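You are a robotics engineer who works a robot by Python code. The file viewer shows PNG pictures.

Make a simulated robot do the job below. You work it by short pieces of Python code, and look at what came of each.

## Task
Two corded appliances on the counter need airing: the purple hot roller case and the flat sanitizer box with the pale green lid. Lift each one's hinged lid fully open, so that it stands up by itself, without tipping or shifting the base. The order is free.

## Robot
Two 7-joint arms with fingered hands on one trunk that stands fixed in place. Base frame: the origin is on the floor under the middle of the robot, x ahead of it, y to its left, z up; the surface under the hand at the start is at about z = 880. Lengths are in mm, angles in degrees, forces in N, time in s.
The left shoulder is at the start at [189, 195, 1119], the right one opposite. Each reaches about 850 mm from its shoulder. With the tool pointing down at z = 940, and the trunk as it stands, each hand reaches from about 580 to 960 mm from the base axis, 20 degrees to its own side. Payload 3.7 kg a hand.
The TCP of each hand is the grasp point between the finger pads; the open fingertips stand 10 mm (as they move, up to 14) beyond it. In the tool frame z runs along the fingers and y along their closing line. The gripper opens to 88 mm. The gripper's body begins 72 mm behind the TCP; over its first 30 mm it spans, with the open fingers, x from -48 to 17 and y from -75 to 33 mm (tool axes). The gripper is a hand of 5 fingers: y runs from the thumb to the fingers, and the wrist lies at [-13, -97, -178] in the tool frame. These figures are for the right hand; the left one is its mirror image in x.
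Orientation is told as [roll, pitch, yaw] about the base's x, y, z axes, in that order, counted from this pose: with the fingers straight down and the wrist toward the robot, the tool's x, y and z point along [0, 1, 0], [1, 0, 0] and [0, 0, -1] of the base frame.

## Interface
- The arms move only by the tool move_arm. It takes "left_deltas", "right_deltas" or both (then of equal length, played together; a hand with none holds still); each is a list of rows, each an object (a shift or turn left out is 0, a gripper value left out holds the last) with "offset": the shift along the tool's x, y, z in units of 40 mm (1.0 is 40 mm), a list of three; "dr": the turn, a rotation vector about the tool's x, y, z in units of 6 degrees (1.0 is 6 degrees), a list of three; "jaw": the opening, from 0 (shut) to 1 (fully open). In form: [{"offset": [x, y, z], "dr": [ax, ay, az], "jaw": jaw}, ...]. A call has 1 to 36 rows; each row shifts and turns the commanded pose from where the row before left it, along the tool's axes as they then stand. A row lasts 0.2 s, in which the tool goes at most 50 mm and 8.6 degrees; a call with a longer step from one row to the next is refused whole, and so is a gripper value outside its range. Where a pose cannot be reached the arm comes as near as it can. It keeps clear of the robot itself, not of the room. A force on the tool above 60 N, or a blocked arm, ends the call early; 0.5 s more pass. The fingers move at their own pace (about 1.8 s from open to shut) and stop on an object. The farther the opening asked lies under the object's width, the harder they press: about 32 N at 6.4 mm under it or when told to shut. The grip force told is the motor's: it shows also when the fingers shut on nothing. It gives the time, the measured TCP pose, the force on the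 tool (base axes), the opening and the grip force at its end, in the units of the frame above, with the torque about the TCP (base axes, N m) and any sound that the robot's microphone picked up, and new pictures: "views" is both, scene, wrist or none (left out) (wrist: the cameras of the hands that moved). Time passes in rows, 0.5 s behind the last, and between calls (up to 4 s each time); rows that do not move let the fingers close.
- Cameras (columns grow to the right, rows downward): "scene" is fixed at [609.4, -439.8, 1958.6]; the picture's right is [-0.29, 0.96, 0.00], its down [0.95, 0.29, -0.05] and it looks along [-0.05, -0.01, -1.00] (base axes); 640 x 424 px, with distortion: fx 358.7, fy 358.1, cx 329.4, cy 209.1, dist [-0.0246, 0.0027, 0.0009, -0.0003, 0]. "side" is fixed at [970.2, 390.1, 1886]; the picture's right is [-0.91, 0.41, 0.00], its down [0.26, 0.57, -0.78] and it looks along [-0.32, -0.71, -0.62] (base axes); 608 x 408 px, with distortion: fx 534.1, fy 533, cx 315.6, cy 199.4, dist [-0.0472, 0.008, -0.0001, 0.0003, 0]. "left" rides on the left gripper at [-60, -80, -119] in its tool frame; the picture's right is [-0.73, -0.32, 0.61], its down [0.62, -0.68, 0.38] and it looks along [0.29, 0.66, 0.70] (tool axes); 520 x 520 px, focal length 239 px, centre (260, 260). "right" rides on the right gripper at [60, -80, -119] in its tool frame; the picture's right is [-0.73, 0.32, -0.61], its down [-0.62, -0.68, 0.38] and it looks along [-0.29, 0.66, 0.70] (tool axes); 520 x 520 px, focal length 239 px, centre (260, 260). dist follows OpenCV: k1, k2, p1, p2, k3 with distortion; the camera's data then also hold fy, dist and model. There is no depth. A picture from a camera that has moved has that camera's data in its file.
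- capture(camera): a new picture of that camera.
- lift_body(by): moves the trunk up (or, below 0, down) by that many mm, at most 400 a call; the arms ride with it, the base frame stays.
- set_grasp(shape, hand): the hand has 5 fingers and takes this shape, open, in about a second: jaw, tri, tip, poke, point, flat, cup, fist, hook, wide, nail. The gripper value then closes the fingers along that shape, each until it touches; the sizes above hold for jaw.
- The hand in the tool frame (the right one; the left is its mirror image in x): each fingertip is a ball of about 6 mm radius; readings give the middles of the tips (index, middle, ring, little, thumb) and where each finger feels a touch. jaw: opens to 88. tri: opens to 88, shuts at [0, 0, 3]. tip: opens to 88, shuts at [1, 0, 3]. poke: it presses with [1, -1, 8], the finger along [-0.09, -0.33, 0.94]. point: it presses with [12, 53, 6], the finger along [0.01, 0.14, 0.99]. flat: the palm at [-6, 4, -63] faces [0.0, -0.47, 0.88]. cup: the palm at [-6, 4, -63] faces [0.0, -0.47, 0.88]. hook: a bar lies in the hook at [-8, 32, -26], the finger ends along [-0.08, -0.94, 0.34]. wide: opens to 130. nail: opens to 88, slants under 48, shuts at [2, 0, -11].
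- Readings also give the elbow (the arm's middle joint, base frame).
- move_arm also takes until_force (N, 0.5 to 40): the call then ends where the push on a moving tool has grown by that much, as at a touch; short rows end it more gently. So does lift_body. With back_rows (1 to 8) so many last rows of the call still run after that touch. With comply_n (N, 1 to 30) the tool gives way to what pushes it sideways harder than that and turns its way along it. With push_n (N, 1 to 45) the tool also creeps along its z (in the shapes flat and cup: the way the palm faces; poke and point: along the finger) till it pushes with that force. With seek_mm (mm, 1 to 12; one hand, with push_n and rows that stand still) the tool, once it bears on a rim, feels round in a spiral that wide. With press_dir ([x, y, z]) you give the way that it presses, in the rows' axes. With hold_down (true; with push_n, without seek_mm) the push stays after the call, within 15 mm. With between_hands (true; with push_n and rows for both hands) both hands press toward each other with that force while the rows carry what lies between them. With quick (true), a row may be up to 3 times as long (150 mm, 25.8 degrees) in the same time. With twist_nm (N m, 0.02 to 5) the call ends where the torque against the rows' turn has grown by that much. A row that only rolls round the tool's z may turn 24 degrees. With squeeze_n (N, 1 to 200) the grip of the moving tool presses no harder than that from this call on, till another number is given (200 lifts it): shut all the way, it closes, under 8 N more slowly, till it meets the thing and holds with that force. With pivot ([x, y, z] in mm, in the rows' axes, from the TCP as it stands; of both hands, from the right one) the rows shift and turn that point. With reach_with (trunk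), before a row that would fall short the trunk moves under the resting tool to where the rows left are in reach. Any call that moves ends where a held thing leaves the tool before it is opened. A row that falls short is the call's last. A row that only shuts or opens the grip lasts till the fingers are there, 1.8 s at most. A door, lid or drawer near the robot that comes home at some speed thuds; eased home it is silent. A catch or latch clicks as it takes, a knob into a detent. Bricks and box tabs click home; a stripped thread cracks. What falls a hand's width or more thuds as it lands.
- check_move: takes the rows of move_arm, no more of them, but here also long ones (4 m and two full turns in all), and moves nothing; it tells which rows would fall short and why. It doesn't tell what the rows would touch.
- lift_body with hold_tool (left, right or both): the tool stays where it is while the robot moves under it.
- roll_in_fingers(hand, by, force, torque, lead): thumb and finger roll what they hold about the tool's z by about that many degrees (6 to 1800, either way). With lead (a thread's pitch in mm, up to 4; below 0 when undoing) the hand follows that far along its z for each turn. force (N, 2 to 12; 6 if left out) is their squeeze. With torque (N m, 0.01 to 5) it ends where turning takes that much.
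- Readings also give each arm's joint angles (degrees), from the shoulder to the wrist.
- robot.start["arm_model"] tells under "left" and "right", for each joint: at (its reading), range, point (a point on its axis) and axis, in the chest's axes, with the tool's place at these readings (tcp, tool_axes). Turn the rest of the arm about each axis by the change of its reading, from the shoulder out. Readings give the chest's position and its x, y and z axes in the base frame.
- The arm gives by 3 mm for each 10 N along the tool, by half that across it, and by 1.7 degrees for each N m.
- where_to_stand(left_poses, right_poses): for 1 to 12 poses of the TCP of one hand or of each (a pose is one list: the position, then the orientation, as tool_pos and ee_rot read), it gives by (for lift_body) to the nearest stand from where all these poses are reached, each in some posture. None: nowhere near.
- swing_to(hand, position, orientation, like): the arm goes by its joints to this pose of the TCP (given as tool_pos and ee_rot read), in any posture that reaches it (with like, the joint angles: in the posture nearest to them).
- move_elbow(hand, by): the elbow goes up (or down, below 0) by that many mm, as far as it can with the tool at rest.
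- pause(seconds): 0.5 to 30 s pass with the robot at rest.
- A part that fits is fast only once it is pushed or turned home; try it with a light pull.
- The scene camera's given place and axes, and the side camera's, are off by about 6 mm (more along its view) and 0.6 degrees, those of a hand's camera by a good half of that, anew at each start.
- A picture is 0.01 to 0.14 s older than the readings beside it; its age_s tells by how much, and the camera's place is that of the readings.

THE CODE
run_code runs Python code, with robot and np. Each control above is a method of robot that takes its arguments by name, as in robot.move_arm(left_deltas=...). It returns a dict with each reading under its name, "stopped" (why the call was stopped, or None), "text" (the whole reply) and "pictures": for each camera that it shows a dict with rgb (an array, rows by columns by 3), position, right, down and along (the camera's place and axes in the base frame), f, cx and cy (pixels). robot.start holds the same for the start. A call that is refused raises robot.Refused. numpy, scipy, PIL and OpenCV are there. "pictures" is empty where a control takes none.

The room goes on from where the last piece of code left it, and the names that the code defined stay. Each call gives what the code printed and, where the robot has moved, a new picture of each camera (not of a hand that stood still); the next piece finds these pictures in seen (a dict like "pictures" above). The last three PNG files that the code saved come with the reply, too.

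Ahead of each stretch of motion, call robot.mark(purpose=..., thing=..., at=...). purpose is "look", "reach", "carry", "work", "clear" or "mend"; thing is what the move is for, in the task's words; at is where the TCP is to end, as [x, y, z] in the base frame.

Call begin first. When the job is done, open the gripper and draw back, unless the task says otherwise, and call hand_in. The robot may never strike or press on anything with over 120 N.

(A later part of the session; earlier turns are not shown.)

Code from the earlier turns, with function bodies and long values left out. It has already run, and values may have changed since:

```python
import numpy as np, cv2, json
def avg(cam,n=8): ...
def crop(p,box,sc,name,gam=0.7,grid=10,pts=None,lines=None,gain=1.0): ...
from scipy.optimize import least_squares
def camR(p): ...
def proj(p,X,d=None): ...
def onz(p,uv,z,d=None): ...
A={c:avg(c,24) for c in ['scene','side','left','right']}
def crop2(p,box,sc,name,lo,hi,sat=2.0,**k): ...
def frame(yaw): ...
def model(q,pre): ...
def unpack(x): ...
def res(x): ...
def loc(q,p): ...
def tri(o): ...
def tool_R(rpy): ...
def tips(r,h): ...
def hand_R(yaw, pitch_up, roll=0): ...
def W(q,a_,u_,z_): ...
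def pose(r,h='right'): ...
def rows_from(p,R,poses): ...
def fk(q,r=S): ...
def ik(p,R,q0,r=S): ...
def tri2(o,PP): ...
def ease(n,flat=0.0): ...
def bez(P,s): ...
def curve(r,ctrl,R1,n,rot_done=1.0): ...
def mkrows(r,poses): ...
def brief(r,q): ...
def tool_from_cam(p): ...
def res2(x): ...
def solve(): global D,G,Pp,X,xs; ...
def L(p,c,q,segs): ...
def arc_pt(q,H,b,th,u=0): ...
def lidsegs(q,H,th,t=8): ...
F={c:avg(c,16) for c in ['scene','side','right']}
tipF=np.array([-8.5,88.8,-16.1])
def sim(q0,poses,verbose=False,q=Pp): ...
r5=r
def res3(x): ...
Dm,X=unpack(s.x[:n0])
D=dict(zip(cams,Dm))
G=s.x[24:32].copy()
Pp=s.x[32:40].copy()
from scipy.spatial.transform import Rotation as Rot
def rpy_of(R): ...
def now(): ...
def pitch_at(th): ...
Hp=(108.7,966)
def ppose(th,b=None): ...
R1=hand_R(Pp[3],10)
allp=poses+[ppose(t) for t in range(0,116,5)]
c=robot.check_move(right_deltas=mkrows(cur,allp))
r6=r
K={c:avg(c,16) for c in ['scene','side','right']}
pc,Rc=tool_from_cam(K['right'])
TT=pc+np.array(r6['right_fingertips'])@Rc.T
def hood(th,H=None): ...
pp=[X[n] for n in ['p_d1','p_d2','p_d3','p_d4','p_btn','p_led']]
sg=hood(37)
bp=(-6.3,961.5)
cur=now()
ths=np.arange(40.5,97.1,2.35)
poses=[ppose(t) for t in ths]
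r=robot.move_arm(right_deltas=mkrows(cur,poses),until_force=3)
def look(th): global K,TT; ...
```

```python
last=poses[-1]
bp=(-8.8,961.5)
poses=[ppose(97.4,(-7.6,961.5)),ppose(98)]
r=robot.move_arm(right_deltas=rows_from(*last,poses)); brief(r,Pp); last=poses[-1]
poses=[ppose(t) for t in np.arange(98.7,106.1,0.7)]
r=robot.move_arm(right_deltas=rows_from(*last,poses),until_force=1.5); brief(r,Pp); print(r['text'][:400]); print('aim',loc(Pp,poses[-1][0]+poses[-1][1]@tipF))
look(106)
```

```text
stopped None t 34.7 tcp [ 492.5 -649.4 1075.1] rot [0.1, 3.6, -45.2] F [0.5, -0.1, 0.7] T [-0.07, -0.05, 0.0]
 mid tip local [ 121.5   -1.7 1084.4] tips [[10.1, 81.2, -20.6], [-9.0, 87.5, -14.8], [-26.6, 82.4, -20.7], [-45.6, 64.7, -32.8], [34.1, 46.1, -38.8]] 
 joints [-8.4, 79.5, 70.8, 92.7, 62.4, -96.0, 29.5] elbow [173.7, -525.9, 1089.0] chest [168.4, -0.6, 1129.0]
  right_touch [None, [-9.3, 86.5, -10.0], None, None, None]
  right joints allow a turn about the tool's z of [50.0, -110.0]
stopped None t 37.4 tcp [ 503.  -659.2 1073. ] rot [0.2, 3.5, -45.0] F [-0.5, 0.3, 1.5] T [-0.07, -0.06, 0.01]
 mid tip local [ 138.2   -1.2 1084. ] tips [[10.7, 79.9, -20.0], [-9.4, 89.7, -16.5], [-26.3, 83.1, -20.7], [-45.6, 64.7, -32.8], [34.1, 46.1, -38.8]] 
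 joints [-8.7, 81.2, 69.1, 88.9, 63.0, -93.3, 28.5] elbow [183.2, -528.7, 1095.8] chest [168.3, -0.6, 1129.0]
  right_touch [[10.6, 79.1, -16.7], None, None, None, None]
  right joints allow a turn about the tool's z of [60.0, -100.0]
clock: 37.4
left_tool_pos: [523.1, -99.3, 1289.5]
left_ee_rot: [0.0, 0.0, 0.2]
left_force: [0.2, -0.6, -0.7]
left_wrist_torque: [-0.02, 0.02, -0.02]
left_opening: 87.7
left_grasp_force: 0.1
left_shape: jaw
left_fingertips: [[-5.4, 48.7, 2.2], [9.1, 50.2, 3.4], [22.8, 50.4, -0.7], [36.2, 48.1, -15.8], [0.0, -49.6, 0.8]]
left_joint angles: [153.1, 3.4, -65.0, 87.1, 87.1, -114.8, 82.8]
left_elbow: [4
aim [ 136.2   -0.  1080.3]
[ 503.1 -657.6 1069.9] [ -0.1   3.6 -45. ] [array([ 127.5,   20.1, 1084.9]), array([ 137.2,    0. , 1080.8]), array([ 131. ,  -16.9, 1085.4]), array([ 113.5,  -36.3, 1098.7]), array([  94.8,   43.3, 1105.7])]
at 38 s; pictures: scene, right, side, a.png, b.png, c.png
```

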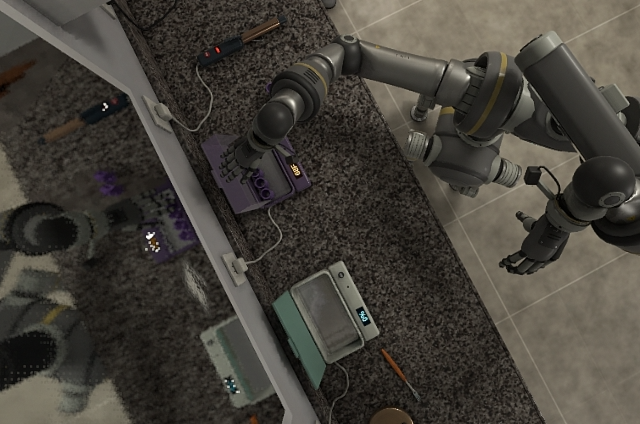

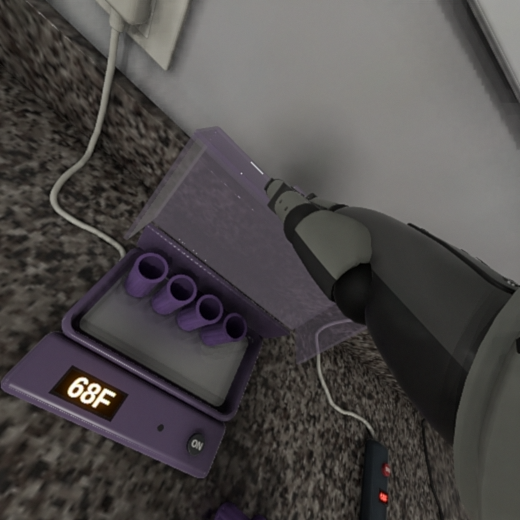

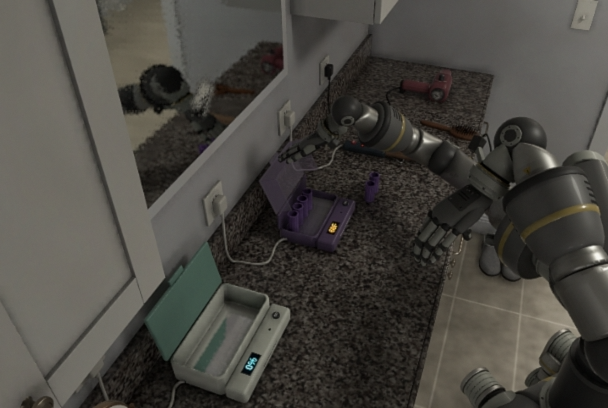

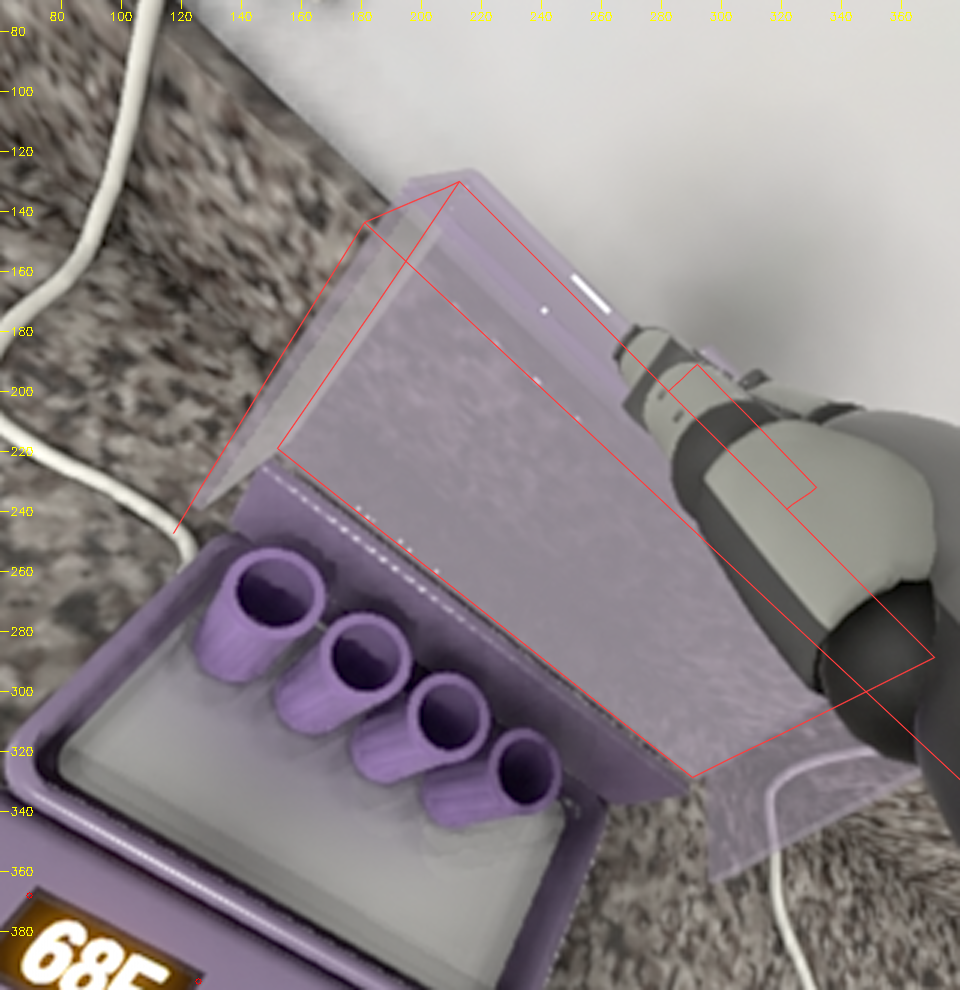

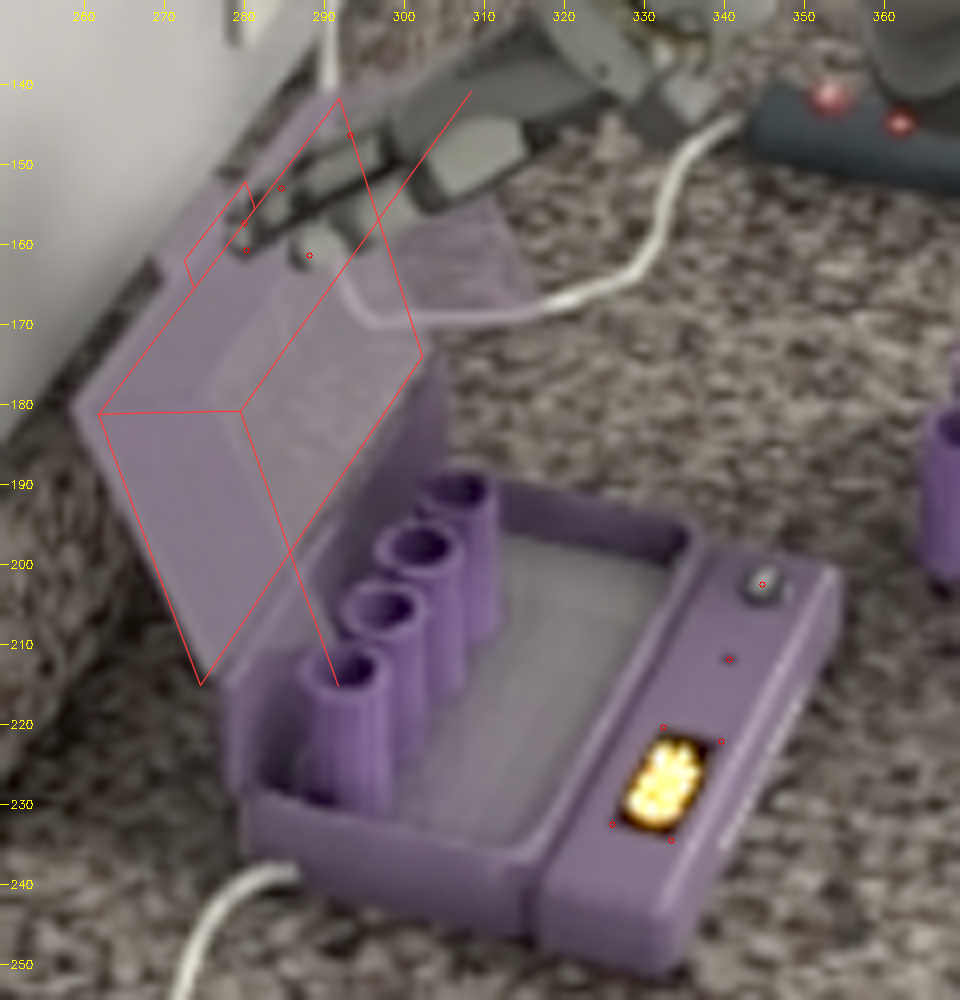

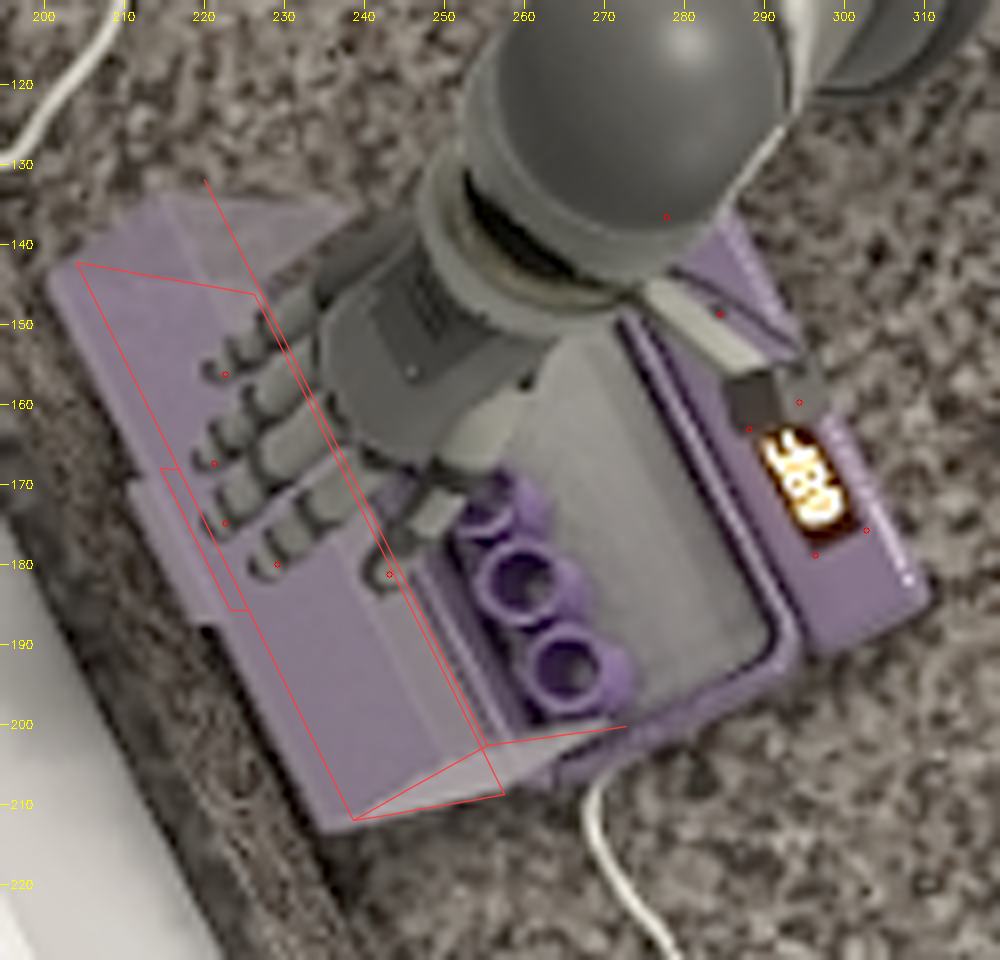

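```python
def fit_purple(K,ob,x0=(110,967,112)):
    s=least_squares(lambda x:np.concatenate([proj(K[c],arc_pt(Pp,x[:2],b[:2],x[2],b[2]),D[c])[0]-uv for c,b,uv in ob]),x0); print(s.x,s.fun); return s.x
w=Pp[4]/2; zt=Pp[2]
fit_purple(K,[('right',(0,zt-1,w),(217.5,125.5)),('right',(0,920.4,w),(196,129)),('side',(0,zt-1,w),(258,180)),('side',(Pp[5],zt-1,w),(276,214.5)),('scene',(0,zt-1,w),(235,214)),('scene',(0,zt-1,-w),(200,144.5))])
K8=K
last=poses[-1]; Rl=last[1]; t0=last[0]+Rl@tipF
a_,u_=frame(Pp[3])
path=[t0,t0+[0,0,45],t0-a_*50+[0,0,70],t0-a_*160+[0,0,75]]
robot.mark(purpose='clear',thing='lid of the purple hot roller case',at=(path[-1]-Rl@tipF).round().tolist())
poses=[(t0+np.array([0,0,dz])-Rl@tipF,Rl) for dz in (1,2.5,4.5,7,10,14,19,24)]
r=robot.move_arm(right_deltas=rows_from(*last,poses)); brief(r,Pp); last=poses[-1]
Hp=(110,967.5)
look(113)
```

```text
[109.1 968.8 113.2] [ 1.   0.6  0.1 -0.1  0.4  0.7 -0.5 -0.2  0.3 -0.1  0.8 -0.4]
stopped None t 39.6 tcp [ 503.5 -659.1 1097. ] rot [0.2, 3.9, -45.1] F [-0.2, -0.1, 0.2] T [-0.01, -0.02, 0.0]
 mid tip local [ 137.6    1.4 1107.2] tips [[10.3, 81.7, -21.3], [-7.0, 88.8, -16.3], [-26.3, 83.1, -20.7], [-45.6, 64.7, -32.8], [34.1, 46.1, -38.8]] 
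 joints [-7.2, 83.7, 70.3, 86.7, 63.6, -96.0, 27.5] elbow [189.9, -530.2, 1111.1] chest [168.4, -0.7, 1129.0]
  right joints allow a turn about the tool's z of [50.0, -100.0]
[ 503.  -657.8 1096.9] [ -0.1   3.8 -45.1] [array([ 129.5,   19.3, 1112.7]), array([ 136.3,    2. , 1107.3]), array([ 131. ,  -17.3, 1112.1]), array([ 113.5,  -36.7, 1125.4]), array([  95. ,   42.9, 1132.5])]
at 40 s; pictures: scene, right, side, a.png, b.png, c.png
```

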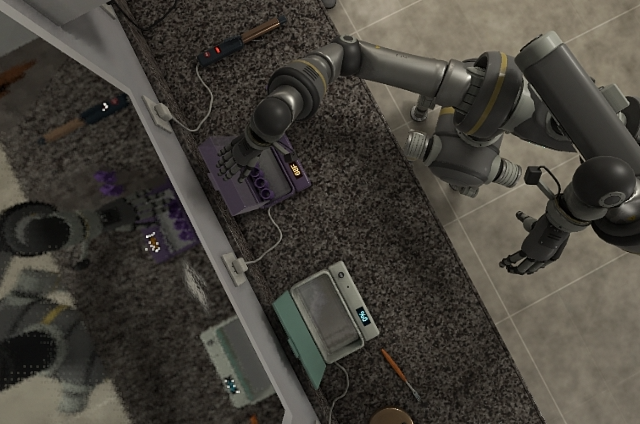

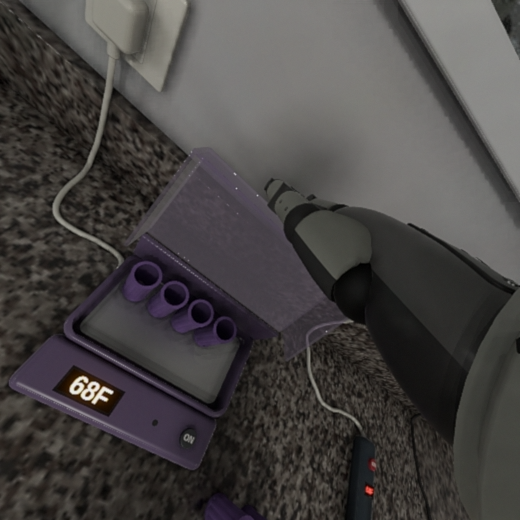

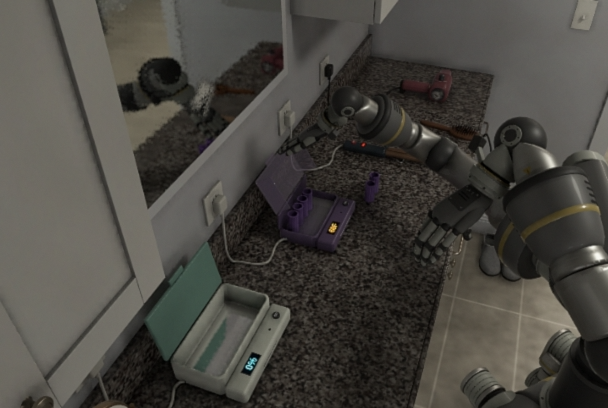

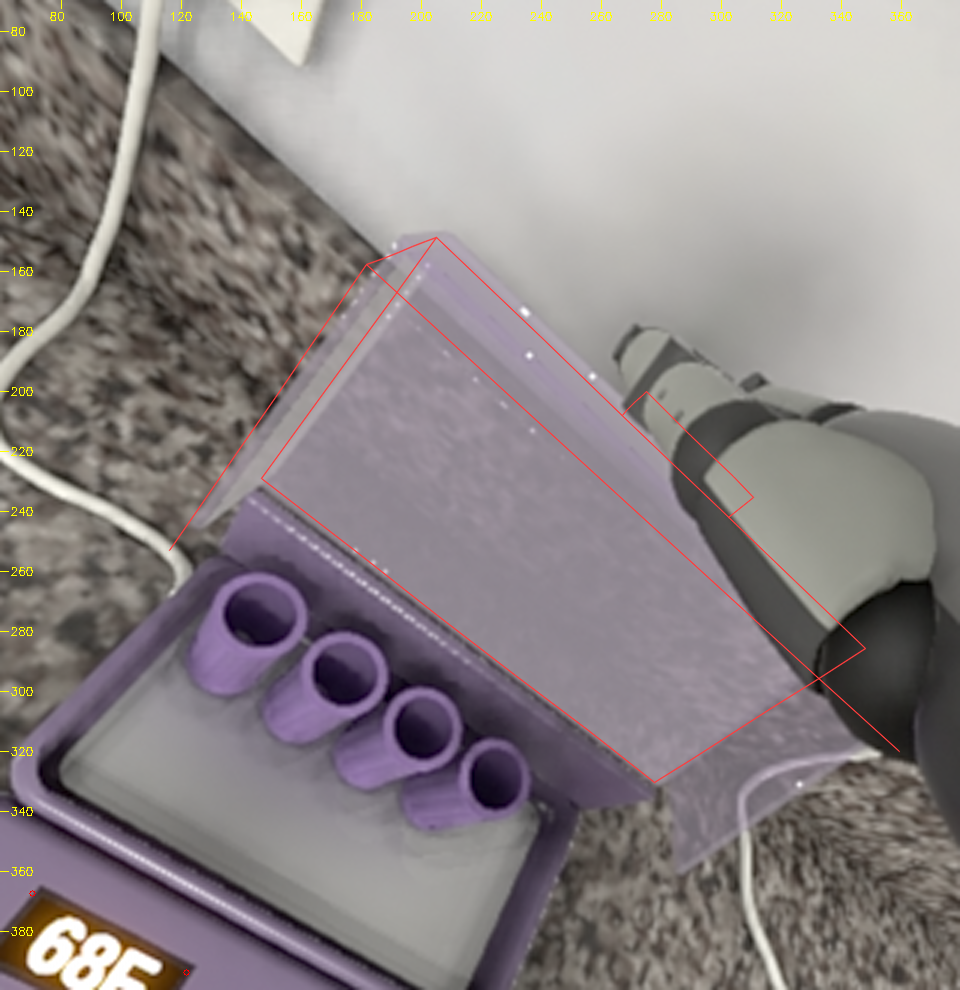

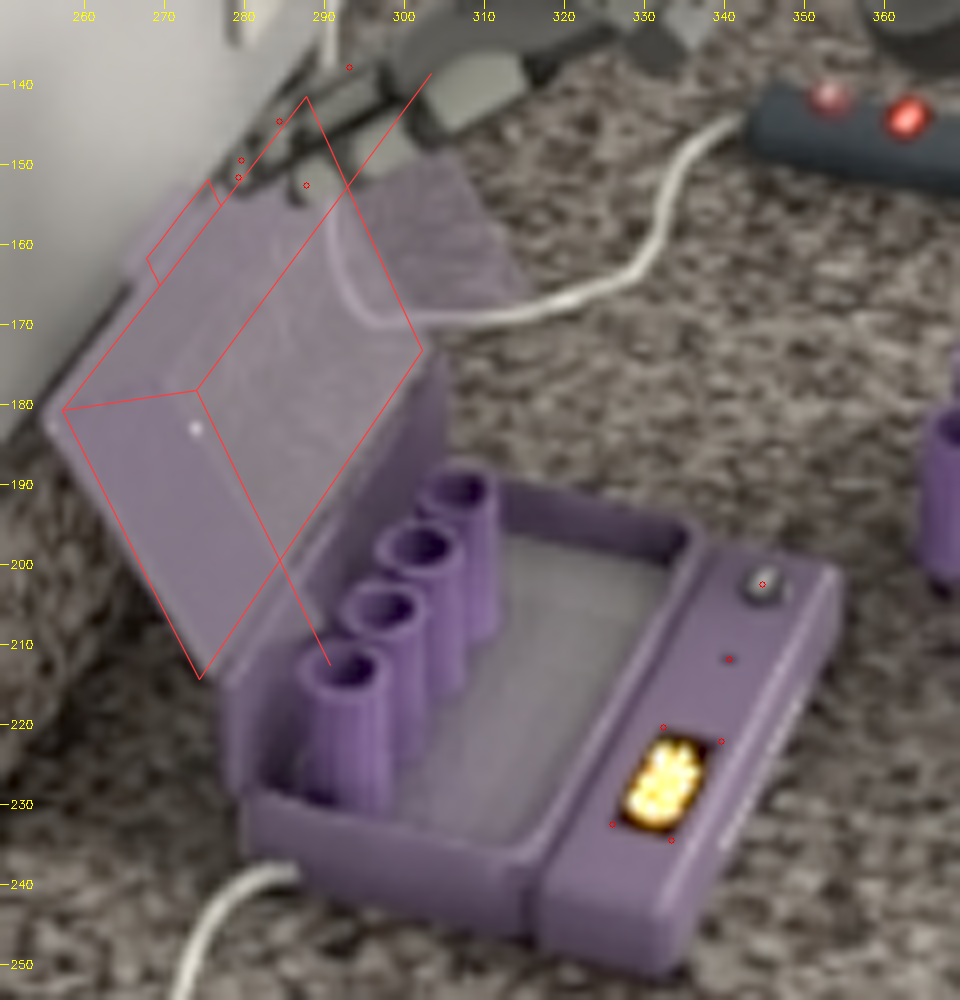

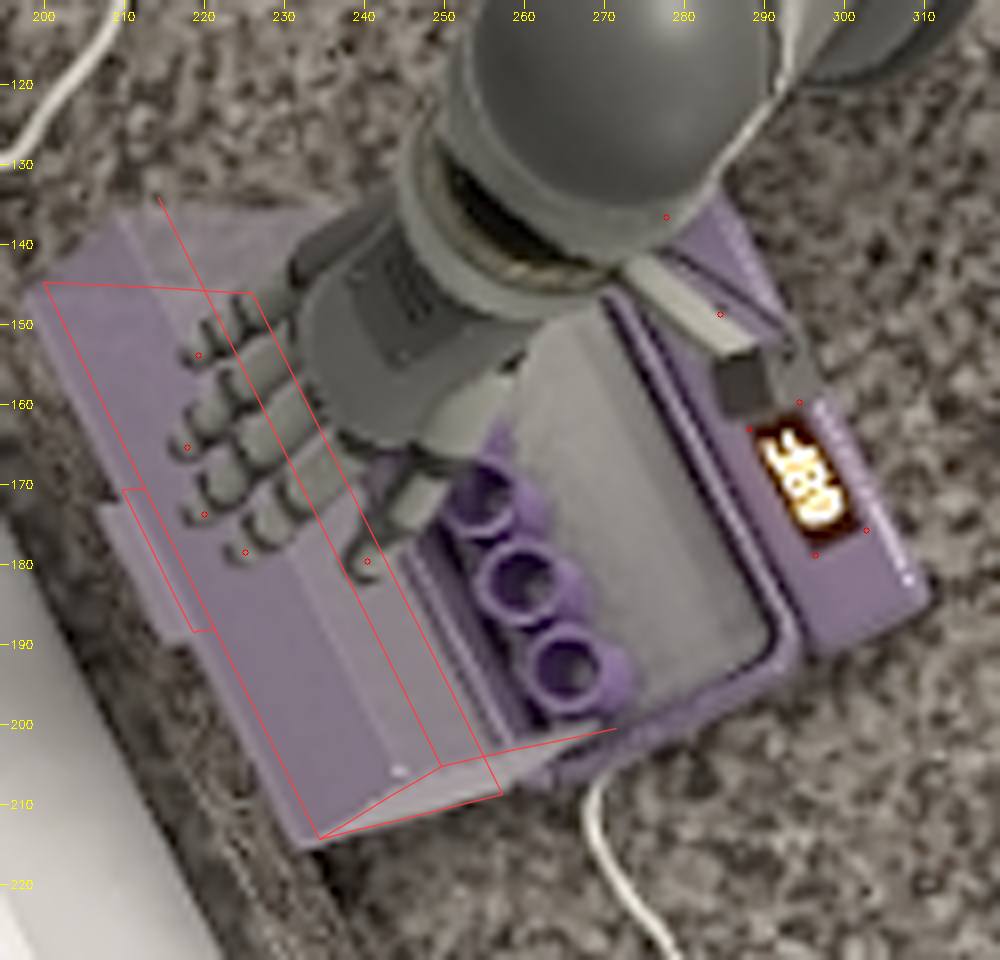

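```python
K9=K
cur={'right_tool_pos':last[0],'right_ee_rot':rpy_of(last[1])}
t1=last[0]+last[1]@tipF; Re=hand_R(Pp[3],6)
poses=curve(cur,[t1-a_*30+[0,0,40],t1-a_*165+[0,0,45]],Re,9)
rows=mkrows(cur,poses)
for x in rows: x['jaw']=1.0
print(sim(r['right_joint angles'],poses)); c=robot.check_move(right_deltas=rows); print(c['text'])
if 'every row is in reach' in c['text']:
    robot.mark(purpose='clear',thing='lid of the purple hot roller case',at=poses[-1][0].round().tolist())
    r=robot.move_arm(right_deltas=rows); brief(r,Pp)
    Z={c:avg(c,16) for c in ['scene','side']}
    base=[X[n] for n in X if n[2:] in('d1','d2','d3','d4','btn','led')]
    Hp=(109.1,968.8); Hg=(121.7,943.7)
    crop(Z['side'],(135,130,390,408),4,'a.png',gain=1.6,grid=20,lines=L(Z['side'],'side',Pp,hood(119))+L(Z['side'],'side',G,lidsegs(G,Hg,102.3)),pts=proj(Z['side'],base,D['side']))
    crop(Z['scene'],(185,70,430,405),3,'b.png',gain=1.5,grid=20,lines=L(Z['scene'],'scene',Pp,hood(119))+L(Z['scene'],'scene',G,lidsegs(G,Hg,102.3)),pts=proj(Z['scene'],base,D['scene']))
    def shift(a,b,box):
        x0,y0,x1,y1=box; f=lambda p:cv2.cvtColor(p['rgb'][y0:y1,x0:x1].astype(np.float32),cv2.COLOR_RGB2GRAY)
        M=np.eye(2,3,dtype=np.float32); cv2.findTransformECC(f(a),f(b),M,cv2.MOTION_TRANSLATION); return M[:,2].round(2).tolist()
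    print('green base',shift(A['side'],Z['side'],(235,345,270,405)),'purple base',shift(A['side'],Z['side'],(318,215,352,255)))
    print('green lid since it fell open',shift(F['side'],Z['side'],(140,305,170,365)),'purple lid since release',shift(K9['side'],Z['side'],(250,170,275,215)))
```

```text
max step 29.50571016054806 1.7364817766693048 9
(array([ -11.4,   67.2,   94.7,  126.5,   65.9, -115. ,   38.9]), np.float64(0.0004867995468347753), array([-322.3, -162.3, 1041.8]))
every row is in reach
right fingertips at the last pose, as now bent (base frame): [[451.0, -592.0, 1155.0], [444.0, -611.0, 1151.0], [426.0, -620.0, 1155.0], [399.0, -619.0, 1164.0], [443.0, -550.0, 1169.0]]
stopped None t 41.9 tcp [ 388.3 -544.7 1123.9] rot [-0.2, -6.1, -45.3] F [-0.4, -0.6, -0.7] T [0.0, 0.02, -0.01]
 mid tip local [ -27.9   -0.5 1149.6] tips [[10.3, 81.7, -21.3], [-7.0, 88.8, -16.3], [-26.3, 83.1, -20.7], [-45.6, 64.7, -32.8], [34.1, 46.1, -38.8]] 
 joints [-15.5, 67.1, 98.9, 126.3, 67.3, -113.8, 39.1] elbow [117.4, -512.9, 1044.0] chest [174.6, -1.3, 1125.0]
  right joints allow a turn about the tool's z of [30.0, -120.0]
green base [-0.07999999821186066, -0.019999999552965164] purple base [-0.009999999776482582, 0.029999999329447746]
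green lid since it fell open [-0.11999999731779099, -0.23999999463558197] purple lid since release [0.3100000023841858, 0.6200000047683716]
at 42 s; pictures: scene, right, side, a.png, b.png
```

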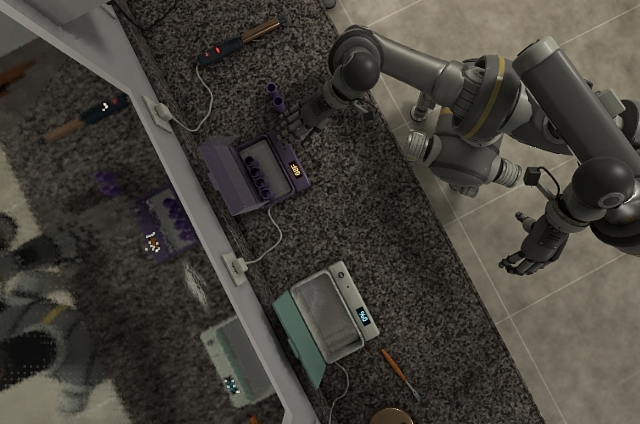

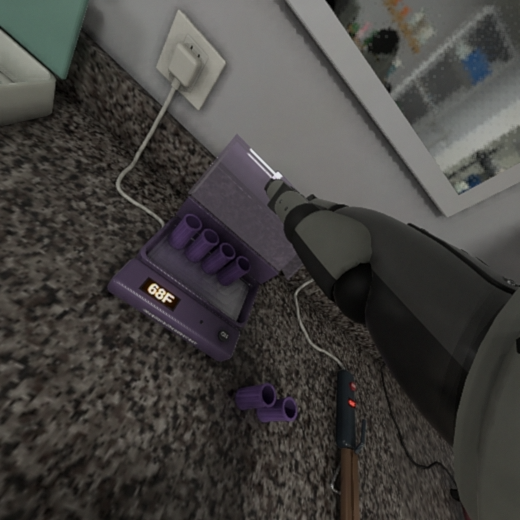

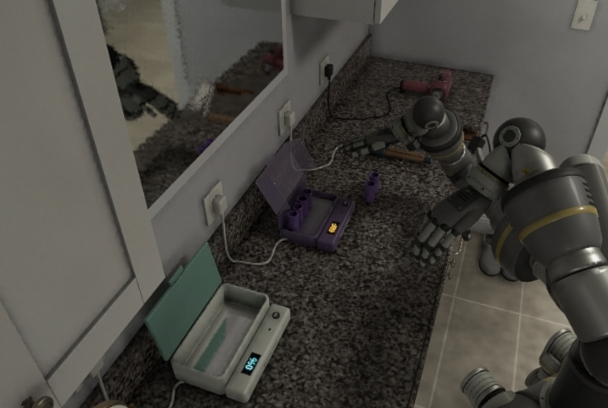

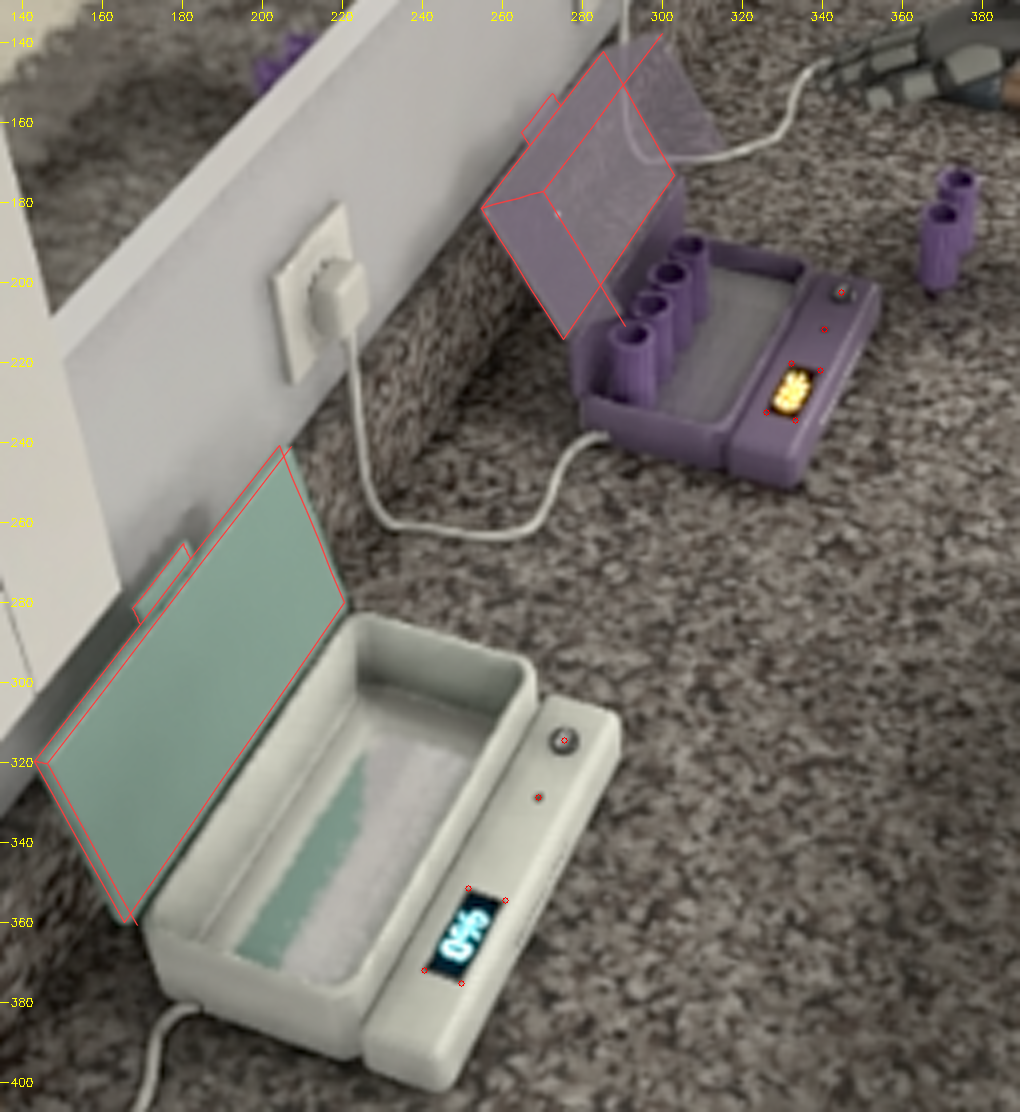

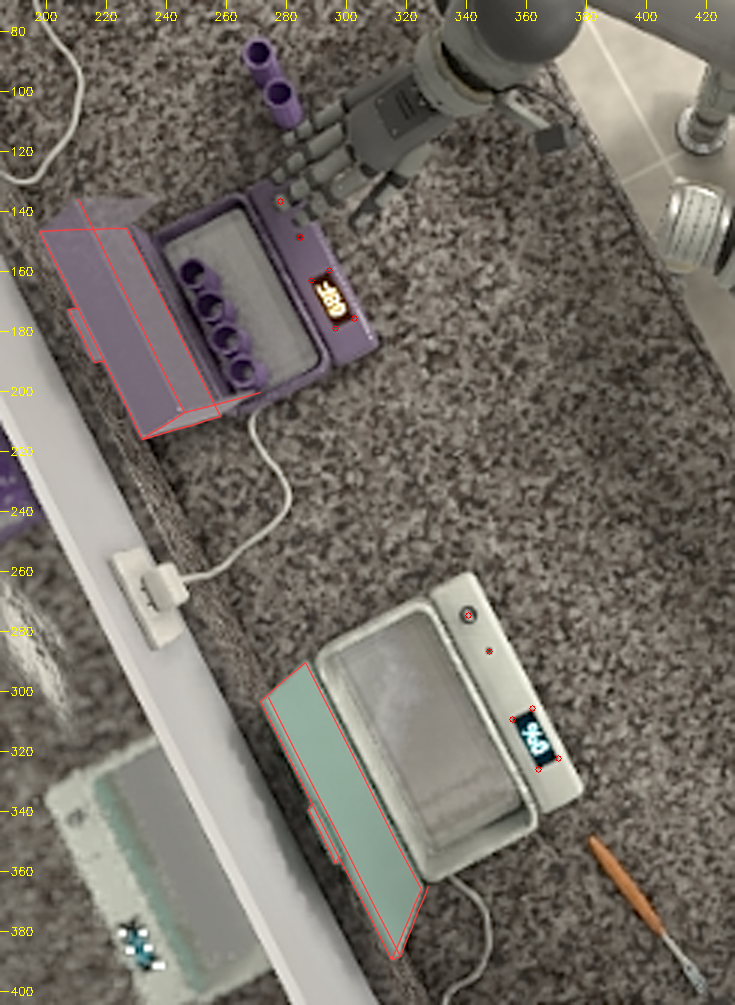

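Request:
hand_in()

```text
Handed in.
```

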